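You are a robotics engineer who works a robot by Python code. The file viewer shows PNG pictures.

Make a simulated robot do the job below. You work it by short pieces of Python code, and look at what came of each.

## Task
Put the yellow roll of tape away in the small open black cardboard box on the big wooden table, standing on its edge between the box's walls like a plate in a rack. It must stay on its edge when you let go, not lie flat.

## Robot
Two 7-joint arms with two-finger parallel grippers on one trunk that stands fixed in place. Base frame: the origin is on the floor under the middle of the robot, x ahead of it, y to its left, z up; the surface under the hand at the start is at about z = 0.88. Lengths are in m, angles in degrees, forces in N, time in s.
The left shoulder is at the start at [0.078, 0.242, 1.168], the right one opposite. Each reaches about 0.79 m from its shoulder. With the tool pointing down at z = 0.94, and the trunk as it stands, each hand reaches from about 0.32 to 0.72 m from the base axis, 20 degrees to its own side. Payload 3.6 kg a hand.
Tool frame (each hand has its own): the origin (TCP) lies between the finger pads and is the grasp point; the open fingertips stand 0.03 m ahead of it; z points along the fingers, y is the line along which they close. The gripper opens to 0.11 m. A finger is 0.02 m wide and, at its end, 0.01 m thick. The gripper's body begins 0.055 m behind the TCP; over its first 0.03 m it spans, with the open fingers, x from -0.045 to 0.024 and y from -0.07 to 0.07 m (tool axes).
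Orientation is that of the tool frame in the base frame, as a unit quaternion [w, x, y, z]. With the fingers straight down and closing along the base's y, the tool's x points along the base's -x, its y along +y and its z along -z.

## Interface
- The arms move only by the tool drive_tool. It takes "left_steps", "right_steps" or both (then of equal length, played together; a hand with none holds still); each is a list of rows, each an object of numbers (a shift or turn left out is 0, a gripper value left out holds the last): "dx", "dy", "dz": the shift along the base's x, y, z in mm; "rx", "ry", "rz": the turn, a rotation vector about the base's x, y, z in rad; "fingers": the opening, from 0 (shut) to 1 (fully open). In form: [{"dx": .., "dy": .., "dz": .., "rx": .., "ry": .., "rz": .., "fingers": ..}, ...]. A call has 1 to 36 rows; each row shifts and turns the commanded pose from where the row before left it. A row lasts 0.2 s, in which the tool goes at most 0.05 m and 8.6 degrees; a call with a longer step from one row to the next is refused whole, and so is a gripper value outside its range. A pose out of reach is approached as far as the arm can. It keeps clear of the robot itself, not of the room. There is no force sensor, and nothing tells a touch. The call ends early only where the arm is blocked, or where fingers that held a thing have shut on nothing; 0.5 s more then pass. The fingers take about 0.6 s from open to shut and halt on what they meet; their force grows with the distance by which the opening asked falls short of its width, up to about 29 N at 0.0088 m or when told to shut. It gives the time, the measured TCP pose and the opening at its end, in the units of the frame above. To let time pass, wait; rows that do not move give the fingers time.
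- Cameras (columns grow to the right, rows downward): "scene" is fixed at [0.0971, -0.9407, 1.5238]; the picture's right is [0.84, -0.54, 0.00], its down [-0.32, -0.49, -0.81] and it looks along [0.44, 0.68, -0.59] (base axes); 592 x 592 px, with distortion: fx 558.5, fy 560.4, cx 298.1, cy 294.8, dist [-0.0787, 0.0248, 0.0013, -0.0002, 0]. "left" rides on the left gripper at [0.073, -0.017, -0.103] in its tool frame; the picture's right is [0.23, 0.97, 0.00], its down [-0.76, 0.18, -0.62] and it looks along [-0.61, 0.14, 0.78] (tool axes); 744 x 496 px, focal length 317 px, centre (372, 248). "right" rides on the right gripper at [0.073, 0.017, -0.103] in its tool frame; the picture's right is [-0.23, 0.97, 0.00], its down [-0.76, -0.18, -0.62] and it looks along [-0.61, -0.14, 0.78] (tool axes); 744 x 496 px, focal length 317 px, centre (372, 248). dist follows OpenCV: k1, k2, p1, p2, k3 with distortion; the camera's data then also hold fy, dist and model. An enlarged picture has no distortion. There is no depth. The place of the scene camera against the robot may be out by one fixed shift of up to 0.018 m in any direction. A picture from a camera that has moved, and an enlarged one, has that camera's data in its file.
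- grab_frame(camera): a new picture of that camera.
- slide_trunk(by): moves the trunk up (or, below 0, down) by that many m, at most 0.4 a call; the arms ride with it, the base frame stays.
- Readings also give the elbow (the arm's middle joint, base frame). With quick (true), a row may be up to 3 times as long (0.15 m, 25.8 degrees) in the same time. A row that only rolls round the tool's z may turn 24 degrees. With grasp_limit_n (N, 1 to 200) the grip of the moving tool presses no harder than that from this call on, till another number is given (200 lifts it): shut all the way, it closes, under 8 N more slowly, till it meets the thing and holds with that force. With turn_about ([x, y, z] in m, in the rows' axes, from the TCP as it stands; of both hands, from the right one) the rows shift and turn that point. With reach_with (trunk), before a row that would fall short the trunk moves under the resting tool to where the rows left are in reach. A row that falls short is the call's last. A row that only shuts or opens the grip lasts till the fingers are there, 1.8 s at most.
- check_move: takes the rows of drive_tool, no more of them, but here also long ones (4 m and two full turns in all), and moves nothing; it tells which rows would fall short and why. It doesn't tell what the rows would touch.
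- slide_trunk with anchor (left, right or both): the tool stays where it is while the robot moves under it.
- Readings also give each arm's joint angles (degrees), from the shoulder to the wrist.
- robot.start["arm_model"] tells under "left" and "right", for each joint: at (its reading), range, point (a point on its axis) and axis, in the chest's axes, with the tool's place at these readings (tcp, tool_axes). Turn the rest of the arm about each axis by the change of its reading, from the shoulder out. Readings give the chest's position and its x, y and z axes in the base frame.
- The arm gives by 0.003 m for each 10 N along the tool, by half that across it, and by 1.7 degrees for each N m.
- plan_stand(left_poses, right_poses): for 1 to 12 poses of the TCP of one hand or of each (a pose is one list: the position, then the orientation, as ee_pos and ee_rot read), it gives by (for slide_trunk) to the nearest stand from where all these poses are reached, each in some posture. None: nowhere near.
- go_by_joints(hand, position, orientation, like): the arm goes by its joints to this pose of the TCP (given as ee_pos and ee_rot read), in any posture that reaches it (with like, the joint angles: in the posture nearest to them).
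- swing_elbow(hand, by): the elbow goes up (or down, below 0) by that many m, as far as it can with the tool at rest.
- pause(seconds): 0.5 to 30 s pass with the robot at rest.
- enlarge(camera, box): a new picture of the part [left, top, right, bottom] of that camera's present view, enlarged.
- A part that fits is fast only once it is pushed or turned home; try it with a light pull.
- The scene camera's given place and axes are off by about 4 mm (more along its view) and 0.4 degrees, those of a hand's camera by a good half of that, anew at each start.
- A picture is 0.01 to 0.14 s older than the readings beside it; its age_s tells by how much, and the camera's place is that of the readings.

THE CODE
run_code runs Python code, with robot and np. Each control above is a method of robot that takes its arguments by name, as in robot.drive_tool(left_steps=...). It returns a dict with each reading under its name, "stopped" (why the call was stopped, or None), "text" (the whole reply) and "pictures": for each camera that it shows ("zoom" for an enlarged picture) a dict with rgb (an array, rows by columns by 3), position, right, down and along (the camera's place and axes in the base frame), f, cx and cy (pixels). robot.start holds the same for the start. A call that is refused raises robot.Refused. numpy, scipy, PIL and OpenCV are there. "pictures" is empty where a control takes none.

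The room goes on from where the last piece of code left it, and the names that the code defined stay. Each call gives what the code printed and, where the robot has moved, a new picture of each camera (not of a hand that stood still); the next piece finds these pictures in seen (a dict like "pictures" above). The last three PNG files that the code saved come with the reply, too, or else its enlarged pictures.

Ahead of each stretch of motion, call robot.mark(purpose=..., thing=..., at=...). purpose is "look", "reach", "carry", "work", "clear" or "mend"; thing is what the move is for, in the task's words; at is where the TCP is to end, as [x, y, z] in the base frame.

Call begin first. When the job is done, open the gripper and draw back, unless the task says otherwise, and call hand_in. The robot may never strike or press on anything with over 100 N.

Request:
begin()

```text
The code runs in /workdir/runs/start0.
time: 0.0
left_ee_pos: [0.4319, -0.061, 1.2833]
left_ee_rot: [0.001, 0.0, 1.0, 0.0]
left_width: 0.1098
left_joint angles: [145.4, -6.2, -99.4, 56.4, -91.1, 130.5, -162.9]
left_elbow: [0.2954, 0.1806, 1.3889]
right_ee_pos: [0.3484, -0.4783, 1.1932]
right_ee_rot: [0.0, 0.001, 1.0, 0.001]
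right_width: 0.11
right_joint angles: [117.0, -10.5, 66.8, 103.3, 9.7, 142.6, 23.2]
right_elbow: [0.3722, -0.2099, 1.2729]
trunk travel left (down, up): [-0.284, 0.479]
chest position: [0.059, 0.0, 1.1699]
chest axes: [[0.9866, -0.0002, -0.163], [0.0002, 1.0, 0.0002], [0.163, -0.0002, 0.9866]]
at 0 s; pictures: scene, right, left
```

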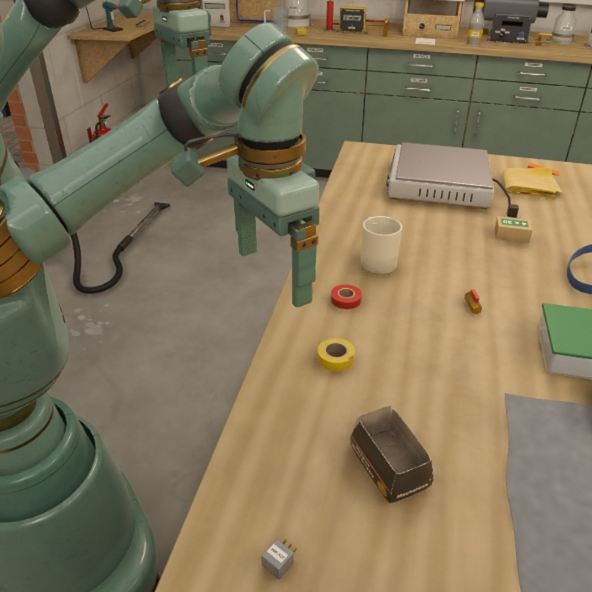

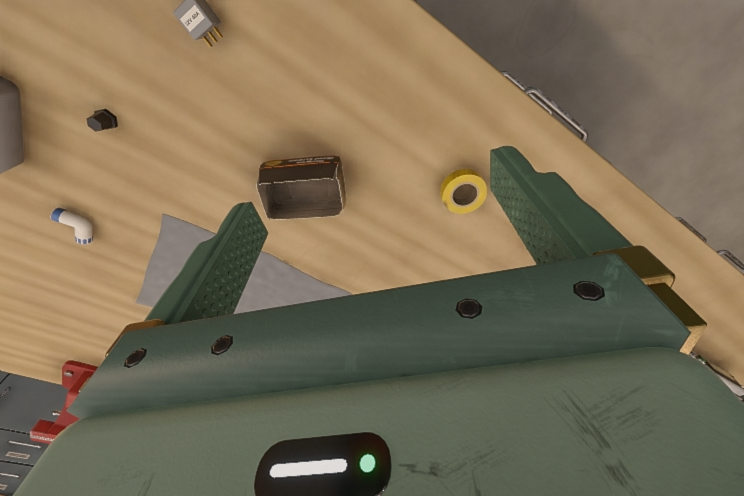

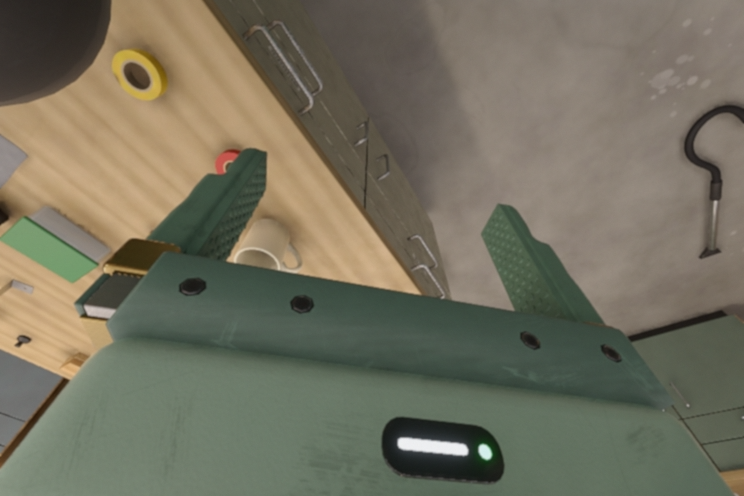

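```python
print(robot.start.keys())
print(robot.start['arm_model'])
for k,v in robot.start['pictures'].items():
    print(k,{a:b for a,b in v.items() if a!='rgb'})
from PIL import Image
Z={}
def zoom(cam,box,name):
    r=robot.enlarge(camera=cam,box=box)
    p=r['pictures']['zoom']; Z[name]=p
    Image.fromarray(p['rgb']).save(name+'.png')
    print(name,p['rgb'].shape,{a:b for a,b in p.items() if a!='rgb'})
    return p
zoom('scene',[335,395,450,510],'s_box');zoom('scene',[290,305,385,400],'s_tape');zoom('right',[245,135,365,235],'r_box')
```

```text
dict_keys(['stopped', 'text', 'time', 'left_ee_pos', 'left_ee_rot', 'left_width', 'left_joint angles', 'left_elbow', 'right_ee_pos', 'right_ee_rot', 'right_width', 'right_joint angles', 'right_elbow', 'trunk travel left (down, up)', 'chest position', 'chest axes', 'pictures', 'arm_model'])
{'left': {'at': [145.39, -6.2, -99.44, 56.42, -91.11, 130.53, -162.86], 'range': [[-66.0, 170.0], [-23.0, 147.0], [-147.0, 147.0], [2.0, 144.0], [-164.0, 164.0], [-164.0, 164.0], [-172.0, 172.0]], 'point': [[0.0193, 0.1739, 0.0002], [0.0193, 0.2419, 0.0001], [0.0721, 0.2318, 0.0768], [0.1975, 0.1796, 0.2503], [0.2445, 0.1121, 0.3009], [0.3178, -0.0596, 0.3601], [0.3268, -0.0596, 0.3058]], 'axis': [[0.0, -1.0, 0.0002], [-0.8233, 0.0001, 0.5676], [-0.5642, 0.1078, -0.8185], [0.8222, 0.163, -0.5453], [-0.3743, 0.8767, -0.3022], [0.1702, 0.8276, 0.5349], [-0.1628, 0.0002, 0.9867]], 'slides': [False, False, False, False, False, False, False], 'tcp': [0.3488, -0.0597, 0.1726], 'tool_axes': [[-0.9867, -0.0002, -0.1628], [-0.0001, 1.0, -0.0002], [0.1628, -0.0002, -0.9867]]}, 'right': {'at': [117.0, -10.49, 66.82, 103.35, 9.66, 142.62, 23.22], 'range': [[-66.0, 170.0], [-23.0, 147.0], [-147.0, 147.0], [2.0, 144.0], [-164.0, 164.0], [-164.0, 164.0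], [-172.0, 172.0]], 'point': [[0.0193, -0.1735, 0.0002], [0.0193, -0.2415, 0.0002], [0.1013, -0.2245, 0.042], [0.2917, -0.211, 0.1521], [0.2951, -0.2969, 0.1964], [0.2498, -0.4773, 0.2576], [0.2588, -0.4774, 0.2033]], 'axis': [[0.0, -1.0, 0.0002], [0.4545, -0.0001, -0.8908], [0.8759, 0.1822, 0.4468], [0.4816, -0.3872, -0.7862], [-0.2312, -0.9214, 0.3122], [0.4183, -0.796, -0.4375], [0.1635, -0.0002, -0.9865]], 'slides': [False, False, False, False, False, False, False], 'tcp': [0.2808, -0.4774, 0.0701], 'tool_axes': [[-0.9865, 0.0003, -0.1635], [0.0003, 1.0, -0.0001], [0.1635, -0.0002, -0.9865]]}}
scene {'position': array([ 0.0971, -0.9407,  1.5238]), 'right': array([ 0.8433, -0.5375,  0.    ]), 'down': array([-0.3151, -0.4943, -0.8102]), 'along': array([ 0.4355,  0.6832, -0.5862]), 'f': 558.5, 'cx': 298.1, 'cy': 294.8, 'fy': 560.4, 'dist': array([-0.0787,  0.0248,  0.0013, -0.0002,  0.    ]), 'model': 'radial', 'age_s': 0.071}
right {'position': array([ 0.2759, -0.4608,  1.2969]), 'right': array([2.264e-01, 9.740e-01, 3.000e-04]), 'down': array([ 0.7609, -0.177 ,  0.6242]), 'along': array([ 0.608 , -0.1411, -0.7813]), 'f': 316.8, 'cx': 372.0, 'cy': 248.0, 'age_s': 0.027}
left {'position': array([ 0.3574, -0.0776,  1.3877]), 'right': array([-2.281e-01,  9.737e-01, -5.000e-04]), 'down': array([0.7632, 0.1791, 0.6208]), 'along': array([ 0.6045,  0.1412, -0.7839]), 'f': 316.8, 'cx': 372.0, 'cy': 248.0, 'age_s': 0.035}
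s_box (592, 592, 3) {'position': array([ 0.0971, -0.9407,  1.5238]), 'right': array([ 0.8433, -0.5375,  0.    ]), 'down': array([-0.3151, -0.4943, -0.8102]), 'along': array([ 0.4355,  0.6832, -0.5862]), 'f': 2809.2, 'cx': -185.3, 'cy': -503.5, 'age_s': 0.071}
s_tape (592, 592, 3) {'position': array([ 0.0971, -0.9407,  1.5238]), 'right': array([ 0.8433, -0.5375,  0.    ]), 'down': array([-0.3151, -0.4943, -0.8102]), 'along': array([ 0.4355,  0.6832, -0.5862]), 'f': 3464.7, 'cx': 50.3, 'cy': -62.1, 'age_s': 0.071}
r_box (496, 744, 3) {'position': array([ 0.2759, -0.4608,  1.2969]), 'right': array([2.264e-01, 9.740e-01, 3.000e-04]), 'down': array([ 0.7609, -0.177 ,  0.6242]), 'along': array([ 0.608 , -0.1411, -0.7813]), 'f': 1571.5, 'cx': 704.3, 'cy': 560.5, 'age_s': 0.027}
at 0 s; pictures: s_box.png, s_tape.png, r_box.png
```

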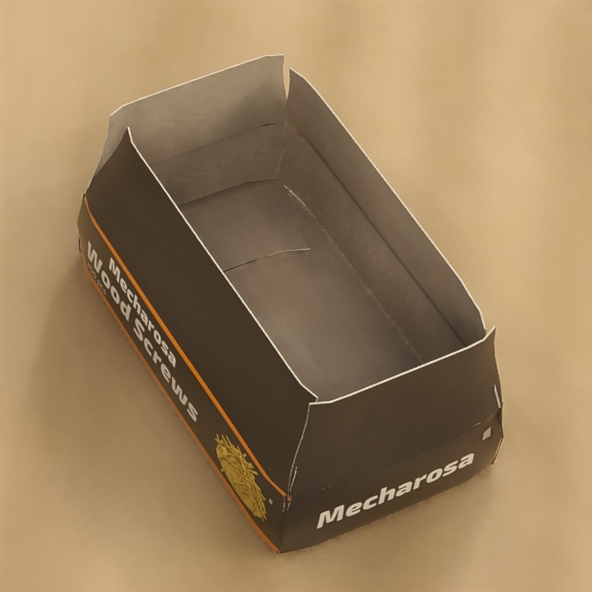

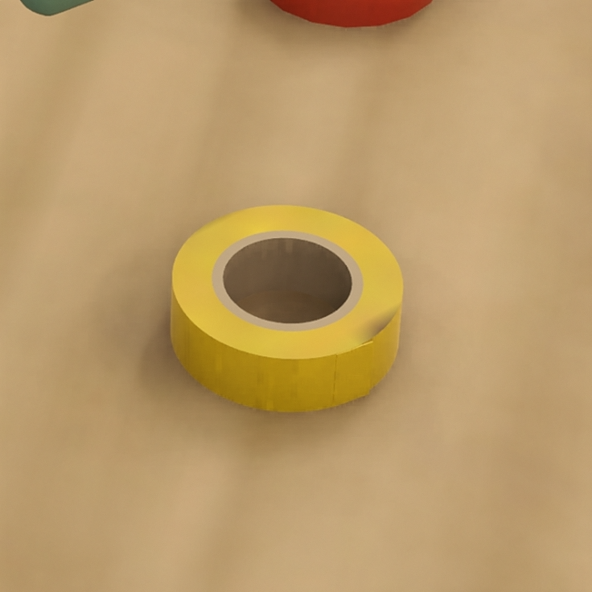

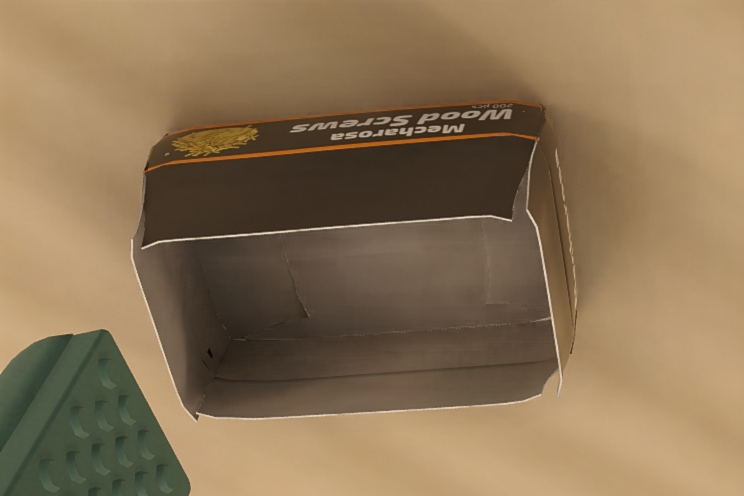

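```python
zoom('right',[420,160,510,220],'r_tape');zoom('left',[85,40,190,110],'l_tape');zoom('scene',[200,230,560,590],'s_all')
```

```text
r_tape (496, 744, 3) {'position': array([ 0.2759, -0.4608,  1.2969]), 'right': array([2.264e-01, 9.740e-01, 3.000e-04]), 'down': array([ 0.7609, -0.177 ,  0.6242]), 'along': array([ 0.608 , -0.1411, -0.7813]), 'f': 2619.2, 'cx': -396.8, 'cy': 727.5, 'age_s': 0.027}
l_tape (496, 744, 3) {'position': array([ 0.3574, -0.0776,  1.3877]), 'right': array([-2.281e-01,  9.737e-01, -5.000e-04]), 'down': array([0.7632, 0.1791, 0.6208]), 'along': array([ 0.6045,  0.1412, -0.7839]), 'f': 2245.0, 'cx': 2033.6, 'cy': 1473.8, 'age_s': 0.035}
s_all (592, 592, 3) {'position': array([ 0.0971, -0.9407,  1.5238]), 'right': array([ 0.8433, -0.5375,  0.    ]), 'down': array([-0.3151, -0.4943, -0.8102]), 'along': array([ 0.4355,  0.6832, -0.5862]), 'f': 890.7, 'cx': 159.6, 'cy': 106.1, 'age_s': 0.071}
at 0 s; pictures: r_tape.png, l_tape.png, s_all.png
```

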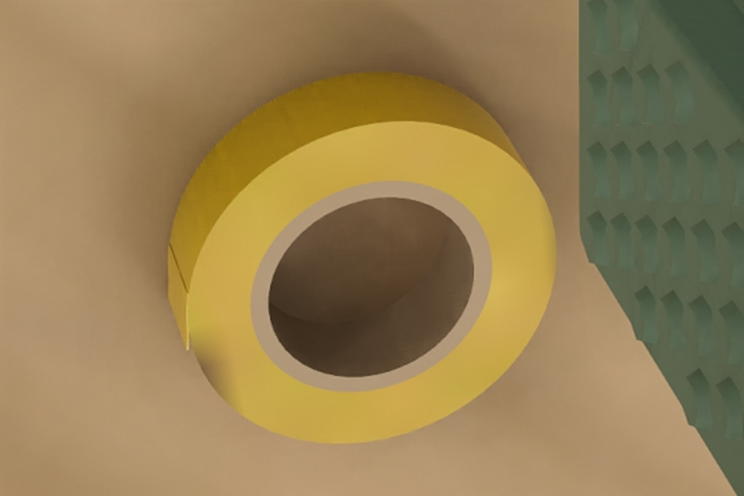

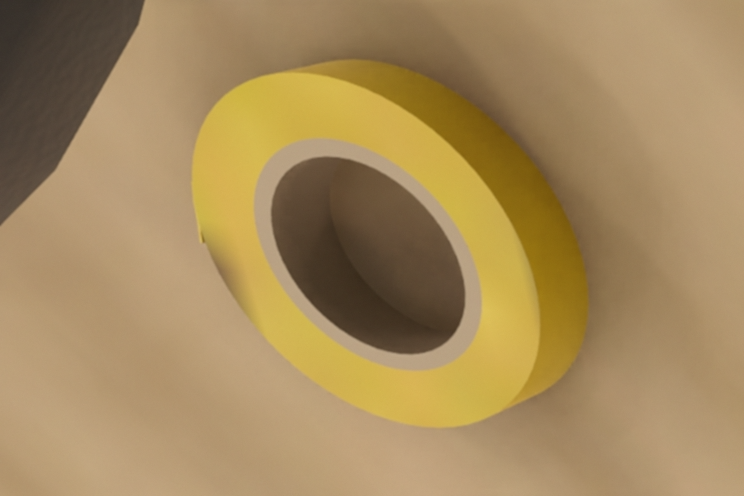

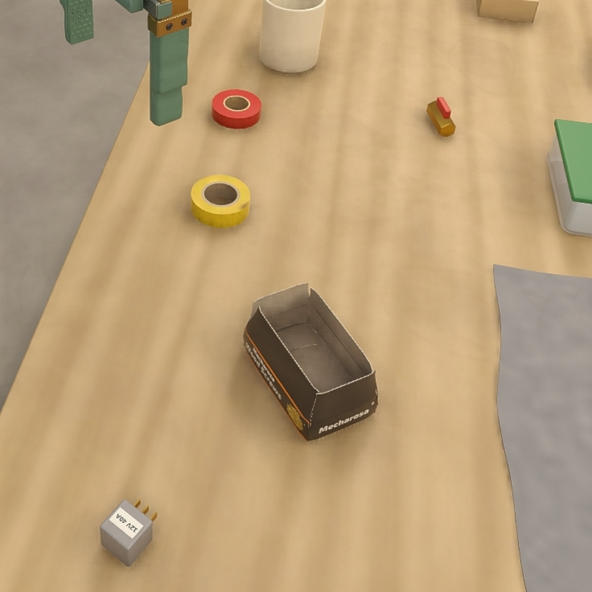

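```python
np.set_printoptions(precision=4,suppress=True)
def ray(p,u,v):
    d=p['along']+p['right']*(u-p['cx'])/p['f']+p['down']*(v-p['cy'])/p.get('fy',p['f'])
    return np.array(p['position']),d/np.linalg.norm(d)
def tri(*obs):
    A=np.zeros((3,3));b=np.zeros(3);rs=[]
    for n,u,v in obs:
        o,d=ray(Z[n] if isinstance(n,str) else n,u,v);M=np.eye(3)-np.outer(d,d);A+=M;b+=M@o;rs.append((o,M))
    x=np.linalg.solve(A,b)
    return x,np.array([np.linalg.norm(M@(x-o)) for o,M in rs])
def onz(n,u,v,z):
    o,d=ray(Z[n] if isinstance(n,str) else n,u,v);return o+d*(z-o[2])/d[2]
def proj(n,X):
    p=Z[n] if isinstance(n,str) else n
    d=np.array(X)-p['position'];w=d@p['along']
    return np.stack([p['cx']+p['f']*(d@p['right'])/w,p['cy']+p.get('fy',p['f'])*(d@p['down'])/w],-1)
print('tape top c',tri(('s_tape',287,280),('r_tape',371,287),('l_tape',368,255)))
print(tri(('r_tape',371,287),('l_tape',368,255)))
print('tab',tri(('s_tape',373,342),('r_tape',188,349),('l_tape',201,242)))
for z in [.895,.9]:
  for n,pts in [('s_tape',[(172,278),(403,286),(287,205),(287,358)]),('r_tape',[(556,260),(410,121),(330,443),(188,300)]),('l_tape',[(192,180),(445,427),(540,310),(285,72)])]:
    c=onz(n,*{'s_tape':(287,280),'r_tape':(371,287),'l_tape':(368,255)}[n],z)
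    print(z,n,c,[round(np.linalg.norm(onz(n,*p,z)-c),4) for p in pts])
B={'near flap top -y':((316,402),(143,247)),'near flap top +y':((128,128),(512,220)),'far flap +y':((290,69),(543,394)),'far flap -y':((485,334),(199,413)),'end flap -y far':((495,327),(196,420)),'end flap -y near':((311,403),(132,240)),'end+y far':((283,55),(559,396)),'end+y near':((110,116),(528,209)),
'orange top -y':((290,498),(146,171)),'orange top +y':((85,195),(538,138)),'bottom near -y':((279,553),(167,134)),'bottom near +y':((81,258),(543,104))}
for k,(a,b) in B.items(): print(k,*tri(('s_box',*a),('r_box',*b)))
```

```text
tape top c (array([ 0.5232, -0.3801,  0.8958]), array([0.0078, 0.0018, 0.0082]))
(array([ 0.5207, -0.3803,  0.892 ]), array([0.0044, 0.0044]))
tab (array([ 0.5284, -0.412 ,  0.8954]), array([0.0077, 0.0018, 0.0083]))
0.895 s_tape [ 0.5332 -0.3766  0.895 ] [np.float64(0.0313), np.float64(0.0315), np.float64(0.0315), np.float64(0.0311)]
0.895 r_tape [ 0.5237 -0.3818  0.895 ] [np.float64(0.0313), np.float64(0.0311), np.float64(0.0318), np.float64(0.0314)]
0.895 l_tape [ 0.5154 -0.3759  0.895 ] [np.float64(0.0307), np.float64(0.0314), np.float64(0.0312), np.float64(0.0306)]
0.9 s_tape [ 0.5297 -0.3811  0.9   ] [np.float64(0.0311), np.float64(0.0312), np.float64(0.0313), np.float64(0.0308)]
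0.9 r_tape [ 0.5206 -0.3828  0.9   ] [np.float64(0.0309), np.float64(0.0307), np.float64(0.0315), np.float64(0.031)]
0.9 l_tape [ 0.5138 -0.3729  0.9   ] [np.float64(0.0304), np.float64(0.0311), np.float64(0.0309), np.float64(0.0303)]
near flap top -y [ 0.4298 -0.6435  0.9347] [0.0036 0.0036]
near flap top +y [ 0.4438 -0.5492  0.9356] [0.0039 0.0039]
far flap +y [ 0.4954 -0.5565  0.9351] [0.0037 0.0037]
far flap -y [ 0.4798 -0.6509  0.9342] [0.0032 0.0032]
end flap -y far [ 0.4814 -0.6518  0.9363] [0.0039 0.0039]
end flap -y near [ 0.4268 -0.6443  0.9371] [0.004 0.004]
end+y far [ 0.4964 -0.5522  0.9362] [0.0037 0.0037]
end+y near [ 0.4414 -0.5441  0.937 ] [0.004 0.004]
orange top -y [ 0.4215 -0.6472  0.9062] [0.0039 0.0039]
orange top +y [ 0.4361 -0.5426  0.9067] [0.0039 0.0039]
bottom near -y [ 0.4207 -0.6473  0.8837] [0.0039 0.0039]
bottom near +y [ 0.4364 -0.5435  0.8811] [0.0033 0.0033]
at 0 s; pictures: none, as the robot has not moved
```

```python
zoom('scene',[160,110,360,310],'s_hand');zoom('scene',[260,215,360,315],'s_fing');zoom('right',[470,130,710,290],'r_fing')
```

```text
s_hand (592, 592, 3) {'position': array([ 0.0971, -0.9407,  1.5238]), 'right': array([ 0.8433, -0.5375,  0.    ]), 'down': array([-0.3151, -0.4943, -0.8102]), 'along': array([ 0.4355,  0.6832, -0.5862]), 'f': 1631.8, 'cx': 409.1, 'cy': 546.8, 'age_s': 0.071}
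s_fing (592, 592, 3) {'position': array([ 0.0971, -0.9407,  1.5238]), 'right': array([ 0.8433, -0.5375,  0.    ]), 'down': array([-0.3151, -0.4943, -0.8102]), 'along': array([ 0.4355,  0.6832, -0.5862]), 'f': 3297.9, 'cx': 225.4, 'cy': 471.9, 'age_s': 0.071}
r_fing (496, 744, 3) {'position': array([ 0.2759, -0.4608,  1.2969]), 'right': array([0.2264, 0.974 , 0.0003]), 'down': array([ 0.7609, -0.177 ,  0.6242]), 'along': array([ 0.608 , -0.1411, -0.7813]), 'f': 982.2, 'cx': -303.8, 'cy': 365.8, 'age_s': 0.027}
at 0 s; pictures: s_hand.png, s_fing.png, r_fing.png
```

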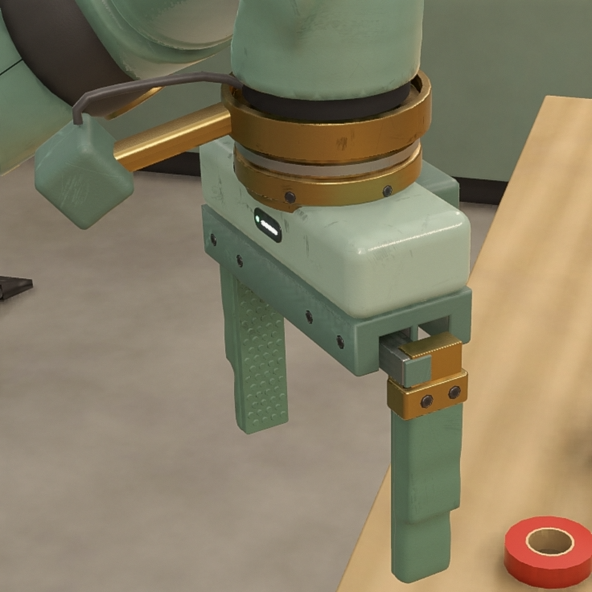

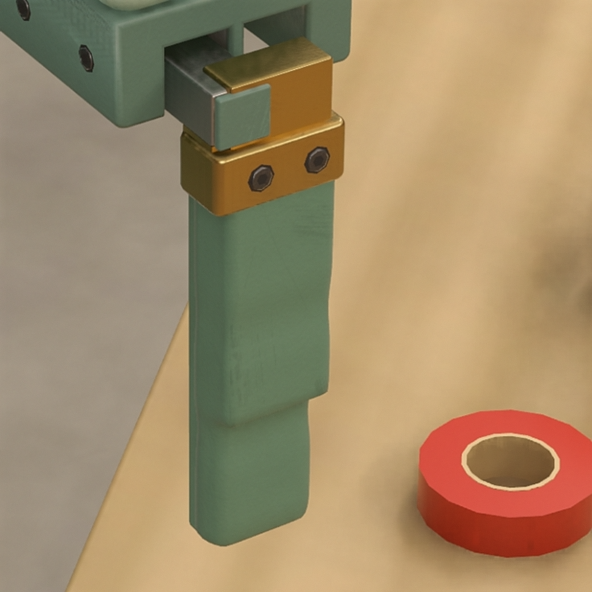

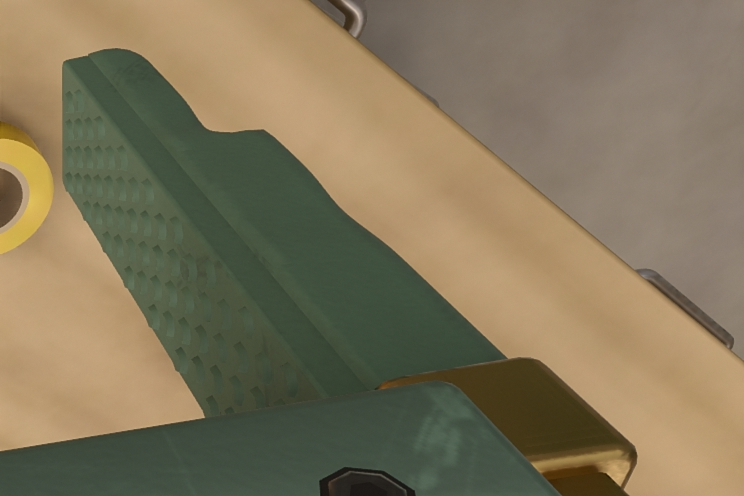

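```python
from scipy.spatial.transform import Rotation as Rot
def q2R(q): return Rot.from_quat([q[1],q[2],q[3],q[0]]).as_matrix()
def R2q(R):
    q=Rot.from_matrix(R).as_quat();return [float(q[3]),float(q[0]),float(q[1]),float(q[2])]
S=robot.start
P0=np.array(S['right_ee_pos']);R0=q2R(S['right_ee_rot'])
def tool_plane(n,u,v,ax,val,P=P0,R=R0):
    o,d=ray(Z[n],u,v);o=R.T@(o-P);d=R.T@d
    return o+d*(val-o[ax])/d[ax]
print(R0.T@(Z['r_fing']['position']-P0))
for pt in [(64,62),(90,54),(135,52),(207,128),(265,130),(345,212),(390,245),(505,358),(325,397),(535,360),(635,450)]:
    print(pt,tool_plane('r_fing',*pt,0,0.01),tool_plane('r_fing',*pt,0,0.012))
for pt in [(64,62),(64,182),(205,415),(325,397)]:
    print(pt,tool_plane('r_fing',*pt,1,0.055))
for t in [(0.01,-0.055,0.03),(0.01,-0.065,0.03),(-0.01,-0.065,0.03),(-0.01,-0.068,0.0),(0.024,-0.06,-0.055),(-0.024,-0.06,-0.055)]:
    print(t,proj('s_fing',P0+R0@np.array(t)),proj('s_hand',P0+R0@np.array(t)))
for t in [(0.01,0.055,0.03),(-0.01,0.055,0.03),(0.073,0.017,-0.103),(0,0,-0.135),(0,0,-.19)]:
    print(t,proj('s_hand',P0+R0@np.array(t)))
```

```text
[ 0.0725  0.0176 -0.1037]
(64, 62) [0.01   0.0555 0.0298] [0.012  0.0543 0.0255]
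(90, 54) [0.01   0.0593 0.0305] [0.012  0.0579 0.0262]
(135, 52) [0.01   0.0645 0.0282] [0.012 0.063 0.024]
(207, 128) [0.01   0.0647 0.0043] [0.012  0.0632 0.0008]
(265, 130) [0.01   0.0699 0.0012] [ 0.012   0.0682 -0.0021]
(345, 212) [ 0.01    0.0695 -0.0173] [ 0.012   0.0679 -0.0201]
(390, 245) [ 0.01    0.0704 -0.0239] [ 0.012   0.0687 -0.0264]
(505, 358) [ 0.01    0.0702 -0.0411] [ 0.012   0.0685 -0.0431]
(325, 397) [ 0.01    0.056  -0.0423] [ 0.012   0.0548 -0.0442]
(535, 360) [ 0.01    0.0719 -0.0419] [ 0.012   0.0702 -0.0438]
(635, 450) [ 0.01    0.0721 -0.0523] [ 0.012   0.0704 -0.054 ]
(64, 62) [0.0109 0.055  0.0279]
(64, 182) [-0.0079  0.055   0.0277]
(205, 415) [-0.008   0.055  -0.0244]
(325, 397) [ 0.0116  0.055  -0.0438]
(0.01, -0.055, 0.03) [138.7774 554.119 ] [366.2392 587.4819]
(0.01, -0.065, 0.03) [167.8209 582.9213] [380.6099 601.7333]
(-0.01, -0.065, 0.03) [261.9893 546.5867] [427.2044 583.755 ]
(-0.01, -0.068, 0.0) [272.6074 418.9065] [432.4582 520.5788]
(0.024, -0.06, -0.055) [ 73.4154 181.9746] [333.8981 403.345 ]
(-0.024, -0.06, -0.055) [319.39 103.45] [455.6062 364.4911]
(0.01, 0.055, 0.03) [227.4958 449.8908]
(-0.01, 0.055, 0.03) [270.4231 436.0258]
(0.073, 0.017, -0.103) [ 84.1142 217.2676]
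(0, 0, -0.135) [298.8467  95.9782]
(0, 0, -0.19) [292.016  -75.8293]
at 0 s; pictures: none, as the robot has not moved
```

```python
from scipy.optimize import least_squares
AM=S['arm_model']['right']
CH=np.array(S['chest position']);CA=np.array(S['chest axes']).T
def fk(q,CH=CH,CA=CA,full=False):
    T=np.eye(4);pts=[]
    for i in range(7):
        p=np.array(AM['point'][i]);a=np.array(AM['axis'][i]);a=a/np.linalg.norm(a)
        pts.append(CH+CA@(T[:3,:3]@p+T[:3,3]))
        R=Rot.from_rotvec(a*np.radians(q[i]-AM['at'][i])).as_matrix()
        Ti=np.eye(4);Ti[:3,:3]=R;Ti[:3,3]=p-R@p;T=T@Ti
    P=CH+CA@(T[:3,:3]@np.array(AM['tcp'])+T[:3,3]);R=CA@T[:3,:3]@np.array(AM['tool_axes']).T
    return (P,R,np.array(pts)) if full else (P,R)
q0=np.array(S['right_joint angles']);print(fk(q0,full=True))
lo,hi=np.array(AM['range']).T
def ik(P,R,qi,CH=CH,CA=CA):
    def f(q):
        p,r=fk(q,CH,CA)
        return np.r_[(p-P)*1000,Rot.from_matrix(r@R.T).as_rotvec()*200,(q-qi)*0.02]
    s=least_squares(f,np.clip(qi,lo+2.1,hi-2.1),bounds=(lo+2,hi-2),max_nfev=40)
    return s.x,np.linalg.norm(s.fun[:6])
def ori(yaw,pitch):
    # heading yaw, pitched down by pitch; tool x (camera side) up when pitch=0
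    y,p=np.radians([yaw,pitch]);h=np.array([np.cos(y),np.sin(y),0]);u=np.array([0,0,1.])
    z=h*np.cos(p)-u*np.sin(p);x=h*np.sin(p)+u*np.cos(p)
    return np.stack([x,np.cross(z,x),z],1)
def follow(q,Pa,Ra,Pb,Rb,n=8):
    rv=Rot.from_matrix(Rb@Ra.T).as_rotvec();me=0;tr=0
    for t in np.linspace(0,1,n+1)[1:]:
        q2,e=ik(Pa+(Pb-Pa)*t,Rot.from_rotvec(rv*t).as_matrix()@Ra,q);me=max(me,e);tr+=abs(q2-q).max();q=q2
    return q,me,tr,np.degrees(np.linalg.norm(rv))
TC=np.array([0.523,-0.381,0.89]);BC=np.array([0.460,-0.599,0.88])
for yaw in [-30,0,30,60,90,110,130]:
    Rg=ori(yaw,30);Pg=TC-Rg[:,2]*0.025
    qg,e,tr,ang=follow(q0,P0,R0,Pg,Rg)
    print(yaw,qg.round(0),round(e,1),round(tr),round(ang),fk(qg,full=True)[2][[3,5]].round(2).tolist())
    for yb in [-8.5,171.5]:
        Rp=ori(yb,120);Pp=BC+[0,0,.05]
        qp,e,tr,ang=follow(qg,Pg,Rg,Pp,Rp)
        print('    ',yb,qp.round(0),round(e,1),round(tr),round(ang),fk(qp,full=True)[2][[3,5]].round(2).tolist())
```

```text
(array([ 0.3476, -0.4775,  1.1934]), array([[-0.9999, -0.0011,  0.0006],
       [-0.001 ,  1.    , -0.001 ],
       [-0.0006, -0.0009, -0.9999]]), array([[ 0.078 , -0.1735,  1.1669],
       [ 0.078 , -0.2415,  1.1669],
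       [ 0.1657, -0.2245,  1.1948],
       [ 0.3715, -0.211 ,  1.2724],
       [ 0.3822, -0.2969,  1.3156],
       [ 0.3476, -0.4773,  1.3834],
       [ 0.3476, -0.4774,  1.3284]]))
-30 [ 10.   2.   8. 124. 138.  81.  -3.] 0.0 138 154 [[0.11, -0.26, 0.86], [0.36, -0.29, 1.0]]
     -8.5 [ 86.  41. -43.  11. 156. 149. -89.] 3.8 152 92 [[0.32, -0.43, 1.13], [0.55, -0.61, 1.1]]
     171.5 [ 58.  11.  65.  93. 114. 136.  66.] 0.0 71 165 [[0.31, -0.32, 0.98], [0.37, -0.58, 1.09]]
0 [113.  -3. 145. 123. 123. 110. 170.] 31.1 172 180 [[0.39, -0.24, 1.22], [0.32, -0.4, 0.98]]
     -8.5 [144.  26. 145.  96. 162. -35. 170.] 142.4 161 90 [[0.29, -0.39, 1.34], [0.41, -0.54, 1.12]]
     171.5 [104.   7. 107.  93.  91.  90.  53.] 0.0 122 174 [[0.38, -0.31, 1.18], [0.37, -0.58, 1.09]]
30 [113.   5. 138. 107.  91. 111. 170.] 1.6 166 154 [[0.38, -0.29, 1.22], [0.36, -0.47, 1.0]]
     -8.5 [ 73.   9.  63.  83.  27. 162. 170.] 169.4 105 96 [[0.36, -0.32, 1.04], [0.44, -0.58, 1.15]]
     171.5 [114.  11. 116.  93.  88.  76.  54.] 0.0 116 153 [[0.37, -0.33, 1.23], [0.37, -0.58, 1.09]]
60 [ 92.   2. 113.  82.  55. 162. 143.] 0.0 120 129 [[0.38, -0.28, 1.11], [0.43, -0.54, 1.0]]
     -8.5 [ 73.   9.  63.  83.  27. 162. 170.] 169.4 61 108 [[0.36, -0.32, 1.04], [0.44, -0.58, 1.15]]
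     171.5 [ 85.   5.  90.  93.  98. 111.  55.] 0.0 87 133 [[0.38, -0.3, 1.09], [0.37, -0.58, 1.09]]
90 [ 92.  16. 121.  45.  31. 162. 139.] 0.0 115 104 [[0.37, -0.35, 1.11], [0.52, -0.57, 1.0]]
     -8.5 [ 73.   9.  63.  83.  27. 162. 170.] 169.4 65 125 [[0.36, -0.32, 1.04], [0.44, -0.58, 1.15]]
     171.5 [ 95.   5.  99.  93.  94. 100.  54.] 0.0 93 115 [[0.38, -0.3, 1.14], [0.37, -0.58, 1.09]]
110 [ 87.  27. 145.  12.   5. 162. 145.] 14.5 122 89 [[0.34, -0.4, 1.09], [0.57, -0.55, 1.01]]
     -8.5 [ 73.   9.  63.  83.  27. 162. 170.] 169.4 107 138 [[0.36, -0.32, 1.04], [0.44, -0.58, 1.15]]
     171.5 [ 91.  49. 145.   4.  33. 100.  98.] 110.0 71 105 [[0.26, -0.49, 1.12], [0.45, -0.71, 1.1]]
130 [ 92.  21. 145.  19. -13. 162. 128.] 41.9 107 76 [[0.36, -0.37, 1.11], [0.6, -0.51, 1.02]]
     -8.5 [ 73.   9.  63.  83.  27. 162. 170.] 169.4 122 151 [[0.36, -0.32, 1.04], [0.44, -0.58, 1.15]]
     171.5 [ 91.  49. 145.   4.  33. 100.  98.] 110.0 77 97 [[0.26, -0.49, 1.12], [0.45, -0.71, 1.1]]
at 0 s; pictures: none, as the robot has not moved
```

```python
def row(Pa,Ra,Pb,Rb,f=None):
    d=(np.array(Pb)-Pa)*1000;rv=Rot.from_matrix(Rb@Ra.T).as_rotvec()
    r=dict(dx=float(d[0]),dy=float(d[1]),dz=float(d[2]),rx=float(rv[0]),ry=float(rv[1]),rz=float(rv[2]))
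    if f is not None:r['fingers']=float(f)
    return r
def rows_of(way): return [row(*way[i][:2],*way[i+1]) for i in range(len(way)-1)]
for yaw,yb in [(-20,-8.5),(-40,-8.5),(-60,-8.5),(-80,-8.5),(-70,171.5),(-90,171.5),(60,171.5),(80,171.5)]:
    Rg=ori(yaw,30);Pg=TC-Rg[:,2]*0.02+[0,0,.006];Rp=ori(yb,120);Pp=BC+[0,0,.022]-Rp[:,2]*.03
    way=[(P0,R0),(Pg-Rg[:,2]*.05+[0,0,.04],Rg),(Pg,Rg),(Pg+[0,0,.06],Rg),(Pp+[0,0,.08],Rp),(Pp,Rp)]
    r=robot.check_move(right_steps=rows_of(way));print(yaw,yb,r['text'])
    q=q0
    for i in range(len(way)-1):
        q,e,tr,ang=follow(q,*way[i],*way[i+1]);print('     ',q.round(0),round(e,1),round(tr),round(ang))
print(r.keys())
import cv2
sp=S['pictures']['scene']
def und(u,v):
    K=np.array([[sp['f'],0,sp['cx']],[0,sp['fy'],sp['cy']],[0,0,1]])
    return cv2.undistortPoints(np.array([[[u,v]]],float),K,sp['dist'],P=K)[0,0]
for n,p in dict(e1=(345,142),e2=(155,592),red=(346,300),mug=(379,265),relay=(278,566)).items(): print(n,onz(sp,*und(*p),.883))
```

```text
-20 -8.5 right hand would fall short: row 4, 5 (row 4: joint 5, 6 at its end (1 is at the shoulder); short by 0.073 m and 29.0 degrees; the last pose is in reach with the trunk moved by -0.05 m; with reach_with the robot looks for a place from which the rows are in reach)
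      [ 13.  -4.  17. 140. 145.  98. -32.] 0.4 148 163
      [ 12.  -7.  20. 125. 154.  77. -26.] 0.0 21 0
      [ 19.  -2.  18. 131. 147.  94. -31.] 0.0 17 0
      [  98.   41.  -67.    9.  162.  162. -101.] 20.5 156 91
      [ 86.  41. -46.  11. 162. 145. -85.] 13.6 22 0
-40 -8.5 right hand would fall short: row 4, 5 (row 4: joint 5, 6 at its end (1 is at the shoulder); short by 0.072 m and 29.0 degrees; the last pose is in reach with the trunk moved by -0.05 m; with reach_with the robot looks for a place from which the rows are in reach)
      [ 17.   6.  -4. 134. 111. 113.  -7.] 0.0 121 146
      [ 14.  10.  -2. 121. 123.  94.  11.] 0.0 19 0
      [ 21.  10.  -1. 126. 119. 108.  -2.] 0.0 14 0
      [  98.   41.  -67.    9.  162.  162. -101.] 20.9 149 94
      [ 86.  41. -46.  11. 162. 145. -85.] 13.6 22 0
-60 -8.5 right hand would fall short: row 4, 5 (row 4: the arm is stretched; short by 0.008 m and 3.0 degrees; the last pose is in reach with the trunk moved by -0.05 m; with reach_with the robot looks for a place from which the rows are in reach)
      [ 27.   3. -13. 120.  81. 131.  -3.] 0.0 101 129
      [ 24.  14. -15. 110.  98. 121.  18.] 0.0 21 0
      [ 29.  10. -11. 116.  91. 128.   2.] 0.0 16 0
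      [  98.   32.   65.   11.   31.  156. -106.] 10.6 180 101
      [ 89.  32.  76.  11.  41. 137. -88.] 13.6 19 0
-80 -8.5 right hand would fall short: row 4, 5 (row 4: the arm is stretched; short by 0.009 m and 4.0 degrees; the last pose is in reach with the trunk moved by -0.05 m; with reach_with the robot looks for a place from which the rows are in reach)
      [ 37.  -6. -10. 101.  59. 140.   1.] 0.0 90 112
      [ 34.   7. -14.  95.  75. 139.  16.] 0.0 17 0
      [ 38.   1.  -8. 101.  67. 139.   2.] 0.0 13 0
      [  98.   32.   69.   11.   27.  154. -105.] 10.6 165 110
      [ 90.  32.  81.  11.  37. 136. -88.] 13.6 18 0
-70 171.5 every row is in reach
      [ 32.  -1. -12. 111.  69. 136.  -2.] 0.0 95 121
      [ 29.  11. -16. 103.  87. 132.  17.] 0.0 19 0
      [ 33.   6. -11. 108.  79. 135.   2.] 0.0 15 0
      [ 66.  14.  61.  98.  86. 162.  43.] 0.0 74 138
      [ 59.   9.  68.  97. 110. 138.  61.] 0.0 27 0
-90 171.5 every row is in reach
      [ 43. -10.  -5.  90.  49. 143.   5.] 0.0 85 105
      [ 38.   2. -10.  87.  65. 144.  16.] 0.0 15 0
      [ 42.  -3.  -4.  92.  57. 142.   5.] 0.0 11 0
      [ 66.  14.  61.  98.  86. 162.  43.] 0.0 67 125
      [ 59.   9.  68.  97. 110. 138.  61.] 0.0 27 0
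60 171.5 every row is in reach
      [105.   9. 115.  85.  38. 162. 138.] 0.0 115 129
      [ 92.   2. 113.  82.  55. 162. 143.] 0.0 17 0
      [103.   2. 114.  88.  45. 161. 143.] 0.0 11 0
      [105.   5.  94.  98.  81. 106.  50.] 0.0 93 133
      [ 96.   5. 100.  97.  94. 101.  50.] 0.0 12 0
80 171.5 every row is in reach
      [105.  18. 122.  58.  23. 162. 139.] 0.0 115 112
      [ 93.  10. 117.  61.  38. 162. 138.] 0.0 15 0
      [105.  10. 121.  67.  28. 161. 138.] 0.0 11 0
      [109.   5.  97.  98.  81. 101.  51.] 0.0 89 121
      [100.   6. 104.  97.  93.  96.  50.] 0.0 12 0
dict_keys(['stopped', 'text', 'every row is in reach', 'pictures'])
e1 [1.1428 0.4224 0.883 ]
e2 [ 0.1241 -0.5935  0.883 ]
red [ 0.6421 -0.2581  0.883 ]
mug [ 0.7753 -0.1954  0.883 ]
relay [ 0.2597 -0.6414  0.883 ]
at 0 s; pictures: scene
```

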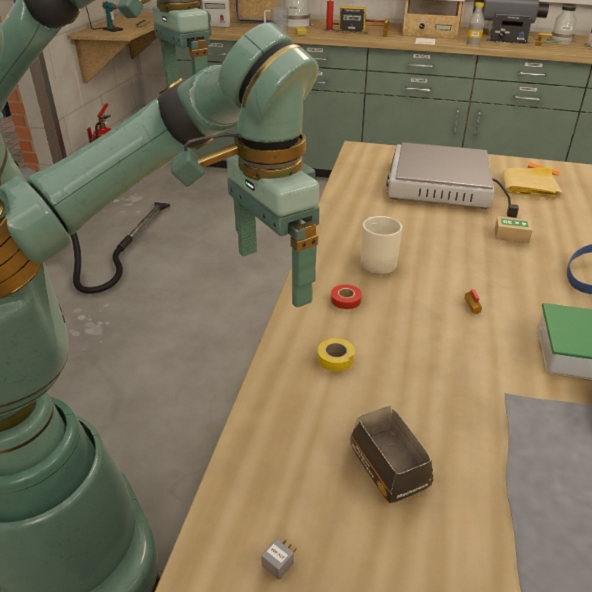

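```python
def ease(n,a=0.25):
    t=(np.arange(n)+.5)/n;v=np.minimum(1,np.minimum(t,1-t)/a);return np.r_[0,np.cumsum(v)/v.sum()]
def line(Pa,Ra,Pb,Rb,n,fa=None,fb=None,via=None):
    rv=Rot.from_matrix(Rb@Ra.T).as_rotvec();way=[]
    for s in ease(n):
        P=Pa+(Pb-Pa)*s if via is None else (1-s)**2*Pa+2*s*(1-s)*via+s*s*Pb
        way.append((P,Rot.from_rotvec(rv*s).as_matrix()@Ra,None if fa is None else fa+(fb-fa)*s))
    return way
YAW=-80
Rg=ori(YAW,30);Pg=TC-Rg[:,2]*0.02+[0,0,.006]
Ppre=Pg-Rg[:,2]*.04+[0,0,.04]
way=line(P0,R0,Ppre,Rg,18,1.0,0.82);rows=rows_of(way)
print(Ppre,max(np.degrees(np.linalg.norm([r['rx'],r['ry'],r['rz']])) for r in rows))
c=robot.check_move(right_steps=rows);print(c['text'])
if c.get('every row is in reach'):
    robot.mark(purpose='reach',thing='yellow roll of tape',at=Pg.tolist())
    r=robot.drive_tool(right_steps=rows);print(r['text']);Pc,Rc=Ppre.copy(),Rg.copy();r1=r
```

```text
[ 0.514  -0.3298  0.966 ] 8.298639696903376
every row is in reach
at 0 s; pictures: scene
```

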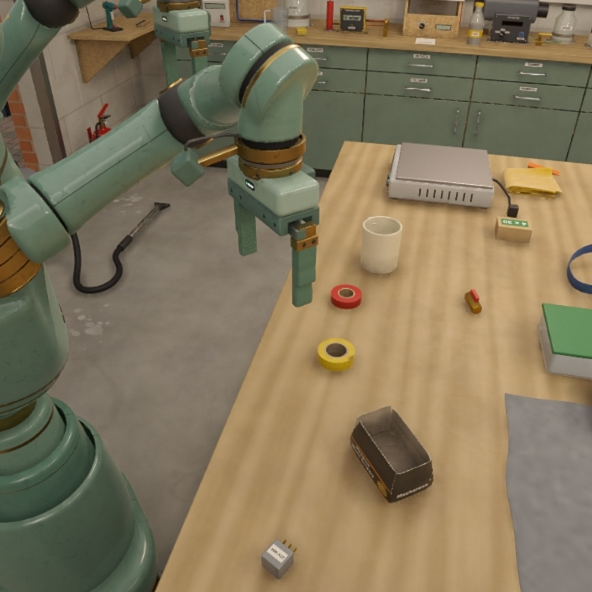

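```python
robot.mark(purpose='reach',thing='yellow roll of tape',at=Pg.tolist())
r=robot.drive_tool(right_steps=rows);print(r['text']);Pc,Rc=Ppre.copy(),Rg.copy();r1=r
```

```text
time: 4.7
left_ee_pos: [0.4323, -0.0608, 1.2832]
left_ee_rot: [0.0, 0.0, 1.0, 0.0]
left_width: 0.1098
left_joint angles: [145.4, -6.3, -99.5, 56.2, -91.1, 130.6, -163.1]
left_elbow: [0.2954, 0.1806, 1.3889]
right_ee_pos: [0.5141, -0.3281, 0.9658]
right_ee_rot: [0.321, 0.663, -0.557, 0.383]
right_width: 0.0916
right_joint angles: [35.9, -9.3, -5.4, 101.2, 62.1, 131.3, 5.7]
right_elbow: [0.2406, -0.19, 0.9047]
right joints allow a turn about the tool's z of: [180.0, -40.0]
trunk travel left (down, up): [-0.284, 0.479]
chest position: [0.059, 0.0001, 1.1697]
chest axes: [[0.9866, 0.0, -0.1631], [0.0, 1.0, 0.0001], [0.1631, -0.0001, 0.9866]]
at 5 s; pictures: scene, right
```

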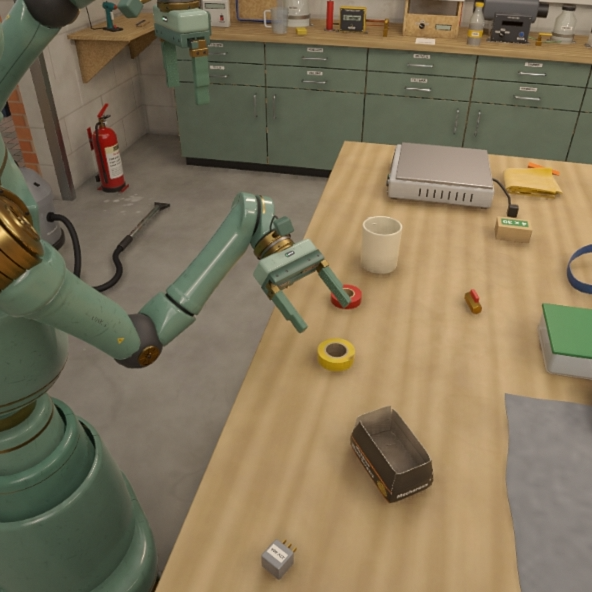

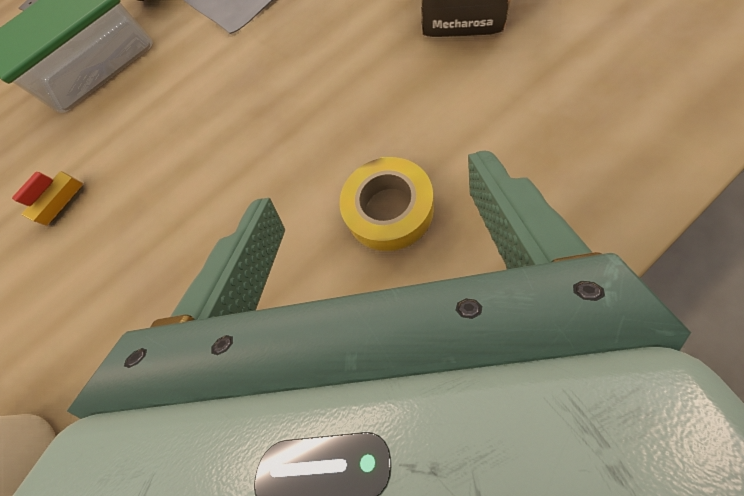

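```python
zoom('right',[305,148,470,258],'r1_tape');zoom('right',[405,0,525,80],'r1_box');zoom('scene',[245,225,395,375],'s1_hand')
```

```text
r1_tape (496, 744, 3) {'position': array([ 0.4875, -0.279 ,  1.0814]), 'right': array([-0.9786, -0.0568, -0.1978]), 'down': array([ 0.0156,  0.938 , -0.3463]), 'along': array([ 0.2052, -0.3419, -0.917 ]), 'f': 1428.6, 'cx': 302.1, 'cy': 450.9, 'age_s': 0.048}
r1_box (496, 744, 3) {'position': array([ 0.4875, -0.279 ,  1.0814]), 'right': array([-0.9786, -0.0568, -0.1978]), 'down': array([ 0.0156,  0.938 , -0.3463]), 'along': array([ 0.2052, -0.3419, -0.917 ]), 'f': 1964.4, 'cx': -204.6, 'cy': 1537.6, 'age_s': 0.048}
s1_hand (592, 592, 3) {'position': array([ 0.0971, -0.9407,  1.5238]), 'right': array([ 0.8433, -0.5375,  0.    ]), 'down': array([-0.3151, -0.4943, -0.8102]), 'along': array([ 0.4355,  0.6832, -0.5862]), 'f': 2197.4, 'cx': 209.1, 'cy': 275.6, 'age_s': 0.06}
at 5 s; pictures: r1_tape.png, r1_box.png, s1_hand.png
```

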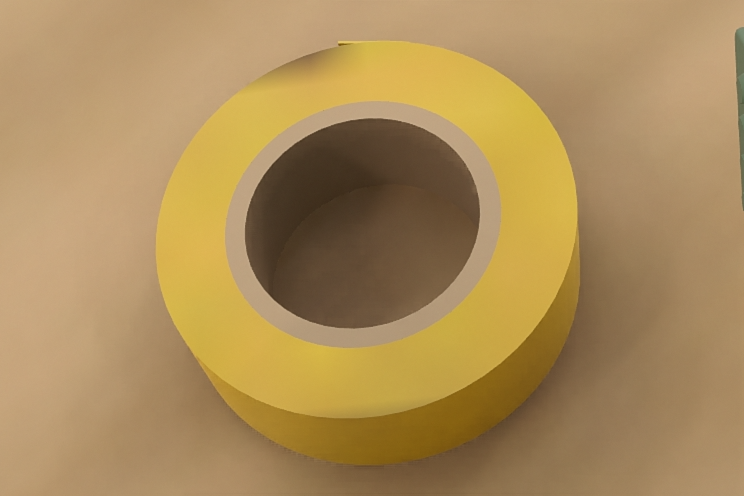

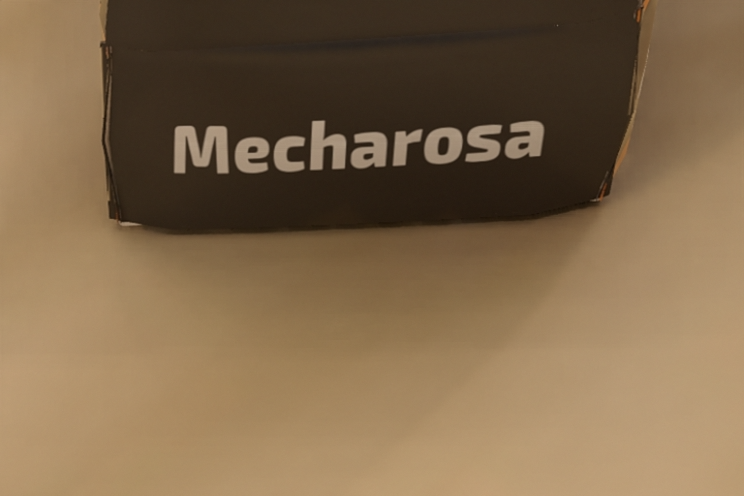

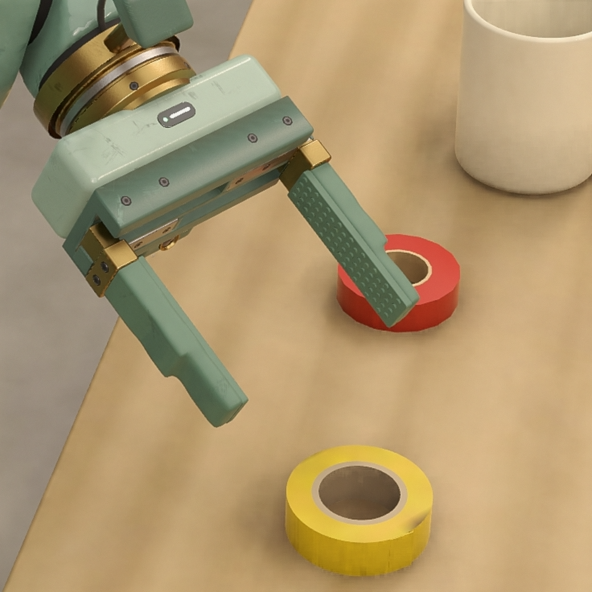

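```python
P1=np.array(r1['right_ee_pos']);R1=q2R(r1['right_ee_rot'])
PL=np.array(S['left_ee_pos']);RL=q2R(S['left_ee_rot'])
Z['r0']=S['pictures']['right'];Z['l0']=S['pictures']['left'];Z['r1']=seen['right']
def camR(p): return np.stack([p['right'],p['down'],p['along']],1)
print(R0.T@(Z['r0']['position']-P0),R1.T@(Z['r1']['position']-P1));print(R0.T@camR(Z['r0']),R1.T@camR(Z['r1']))
from scipy.ndimage import map_coordinates,gaussian_filter
def hole_edge(n,c,z,r=0.0172,N=24):
    C=onz(n,*c,z);g=gaussian_filter(Z[n]['rgb'].astype(float).mean(2),1);out=[]
    for a in np.arange(N)*2*np.pi/N:
        rr=np.linspace(r-.002,r+.002,81);uv=proj(n,C+np.outer(rr,[np.cos(a),np.sin(a),0]))
        v=map_coordinates(g,[uv[:,1]-.5,uv[:,0]-.5],order=1);out.append(uv[np.argmax(gaussian_filter(np.gradient(v),2))])
    return np.array(out)
HE={n:hole_edge(n,c,.897) for n,c in dict(s_tape=(287,280),r_tape=(371,287),l_tape=(368,255),r1_tape=(362,221)).items()}
scr={'r0':[(589,290),(469,308),(222,345),(135,357)],'l0':[(611,353),(530,340),(301,304),(192,286)],'s1_hand':[(126,201),(164,182),(252,138),(287,121)],'s_hand':[(213,240),(239,261),(309,317),(341,342)]}
poses={'r0':(P0,R0),'l0':(PL,RL),'s1_hand':(P1,R1),'s_hand':(P0,R0)}
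def corr(n,x):
    p=dict(Z[n]);i={'s':0,'r':6,'l':12}[n[0]];R=camR(p)
    p['position']=p['position']+R@x[i:i+3]*1e-3;R=R@Rot.from_rotvec(np.radians(x[i+3:i+6])).as_matrix()
    p['right'],p['down'],p['along']=R.T;return p
def rayres(p,uv,X):
    o,d=ray(p,*uv);v=X-o;e=v-d*(d@v);return e*1000
def res(x):
    out=[x[0:3]/10,x[3:6]/.3,x[6:9]/1.6,x[9:12]/.2,x[12:15]/1.6,x[15:18]/.2]
    C=x[18:21]*1e-3;rh=x[21]*1e-3;sx,a,b,sz=x[22:26]*1e-3
    for n,E in HE.items():
        p=corr(n,x);out.append(np.array([(np.linalg.norm(onz(p,*e,C[2])-C)-rh)*1000/1.5 for e in E]))
    for n,E in scr.items():
        p=corr(n,x);P,R=poses[n]
        for e,y in zip(E,[a,b,-b,-a]): out.append(rayres(p,e,P+R@np.array([sx,y,sz]))/.8)
    for k,(u,v) in B.items(): out.append(tri((corr('s_box',x),*u),(corr('r_box',x),*v))[1][:1]*2000/1.5)
    out.append(tri((corr('s_tape',x),373,342),(corr('r_tape',x),188,349),(corr('l_tape',x),201,242),(corr('r1_tape',x),338,41))[1]*1000/.8)
    return np.concatenate(out)
x0=np.r_[np.zeros(18),523,-381,897,17.2,24,50,30,-62]
sol=least_squares(res,x0);X=sol.x;print(sol.cost,X[:18].reshape(3,6),X[18:]);print(np.sqrt(np.diag(np.linalg.inv(sol.jac.T@sol.jac))))
print('raw',tri(('r_tape',371,287),('r1_tape',362,221)),tri(('r_tape',188,349),('r1_tape',338,41)))
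C=X[18:21]*1e-3
for n,top,bot in [('s_tape',[(172,278),(403,286),(287,205),(287,358)],[(287,412),(220,396),(340,404)]),('r_tape',[(556,260),(410,121),(330,443)],[(375,71),(250,112)]),('r1_tape',[(156,250),(577,205),(350,418),(400,41)],[(370,465),(500,420),(250,425)])]:
    p=corr(n,X);Ro=[np.linalg.norm(onz(p,*e,C[2])-C) for e in top];print(n,np.array(Ro))
    zs=np.linspace(.86,.89,301)
    print([zs[np.argmin([abs(np.linalg.norm((onz(p,*e,z)-C)[:2])-np.mean(Ro)) for z in zs])] for e in bot])
for k,(a,b) in B.items(): print(k,*tri((corr('s_box',X),*a),(corr('r_box',X),*b)))
```

```text
[ 0.0725  0.0176 -0.1037] [ 0.0736  0.0176 -0.1037]
[[-0.2245 -0.7613 -0.6083]
 [ 0.9744 -0.1742 -0.1414]
 [ 0.0016 -0.6246  0.781 ]] [[-0.2271 -0.7609 -0.6079]
 [ 0.9739 -0.1773 -0.142 ]
 [ 0.0003 -0.6242  0.7812]]
12.21575388108149 [[-10.8105   4.8523   4.2967   0.0208   0.2255  -0.2651]
 [  0.5613   0.7339   0.8389   0.1716   0.0456   0.0096]
 [ -5.2735   1.4936  -1.1388  -0.2677  -0.1876  -0.2598]] [ 520.6134 -382.0485  899.9964   17.2591   23.3479   45.5714   24.9906
  -64.6579]
[2.216  2.1821 5.1064 0.1362 0.1492 0.1392 0.5359 0.7424 1.1647 0.1218
 0.1444 0.1554 0.5343 0.7603 1.0881 0.1391 0.1206 0.1454 0.6498 0.8217
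 1.2715 0.1683 0.7341 0.5172 0.4031 1.0224]
raw (array([ 0.5213, -0.3827,  0.8992]), array([0.0001, 0.0001])) (array([ 0.5263, -0.4144,  0.8994]), array([0.0002, 0.0002]))
s_tape [0.031  0.0308 0.031  0.0306]
[np.float64(0.881), np.float64(0.8809), np.float64(0.8812)]
r_tape [0.0309 0.031  0.0309]
[np.float64(0.8807), np.float64(0.8803)]
r1_tape [0.031  0.0308 0.0308 0.0311]
[np.float64(0.8812), np.float64(0.882), np.float64(0.8813)]
near flap top -y [ 0.4259 -0.6411  0.934 ] [0.0003 0.0003]
near flap top +y [ 0.4399 -0.5474  0.9348] [0. 0.]
far flap +y [ 0.4908 -0.5546  0.935 ] [0.0001 0.0001]
far flap -y [ 0.4755 -0.6483  0.934 ] [0.0005 0.0005]
end flap -y far [ 0.4769 -0.6492  0.9361] [0.0001 0.0001]
end flap -y near [ 0.4229 -0.6419  0.9364] [0.0001 0.0001]
end+y far [ 0.4917 -0.5503  0.9361] [0.0001 0.0001]
end+y near [ 0.4374 -0.5424  0.9361] [0.0001 0.0001]
orange top -y [ 0.4177 -0.645   0.9054] [0.0002 0.0002]
orange top +y [ 0.4324 -0.5409  0.9055] [0.0002 0.0002]
bottom near -y [ 0.4171 -0.6451  0.8829] [0.0002 0.0002]
bottom near +y [ 0.4329 -0.5418  0.8798] [0.0004 0.0004]
at 5 s; pictures: none, as the robot has not moved
```

```python
h=np.array([np.cos(np.radians(YAW)),np.sin(np.radians(YAW)),0])
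Pg=np.array([0.5208,-0.3822,0.9078])+h*(0.0105-0.026)
rows=rows_of(line(Pc,Rc,Pg,Rg,6))
robot.mark(purpose='reach',thing='yellow roll of tape',at=Pg.tolist())
r=robot.drive_tool(right_steps=rows+[{'dx':0},{'fingers':0}],grasp_limit_n=22);print(r['text']);Pc=Pg.copy();r2=r;print(Pg)
zoom('scene',[275,285,385,395],'s2')
```

```text
time: 7.7
left_ee_pos: [0.4322, -0.0608, 1.2833]
left_ee_rot: [0.0, 0.0, 1.0, 0.0]
left_width: 0.1098
left_joint angles: [145.4, -6.3, -99.5, 56.2, -91.1, 130.6, -163.0]
left_elbow: [0.2954, 0.1806, 1.3889]
right_ee_pos: [0.5169, -0.3666, 0.9063]
right_ee_rot: [0.321, 0.664, -0.556, 0.383]
right_width: 0.0609
right_joint angles: [31.9, 0.6, -7.3, 96.5, 75.1, 128.9, 17.7]
right_elbow: [0.2225, -0.2385, 0.8911]
right joints allow a turn about the tool's z of: [160.0, -170.0]
trunk travel left (down, up): [-0.284, 0.479]
chest position: [0.0589, 0.0001, 1.1697]
chest axes: [[0.9866, 0.0, -0.163], [0.0, 1.0, 0.0], [0.163, 0.0, 0.9866]]
[ 0.5181 -0.3669  0.9078]
s2 (592, 592, 3) {'position': array([ 0.0971, -0.9407,  1.5238]), 'right': array([ 0.8433, -0.5375,  0.    ]), 'down': array([-0.3151, -0.4943, -0.8102]), 'along': array([ 0.4355,  0.6832, -0.5862]), 'f': 2996.8, 'cx': 123.9, 'cy': 53.3, 'age_s': 0.083}
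at 8 s; pictures: scene, right, s2.png
```

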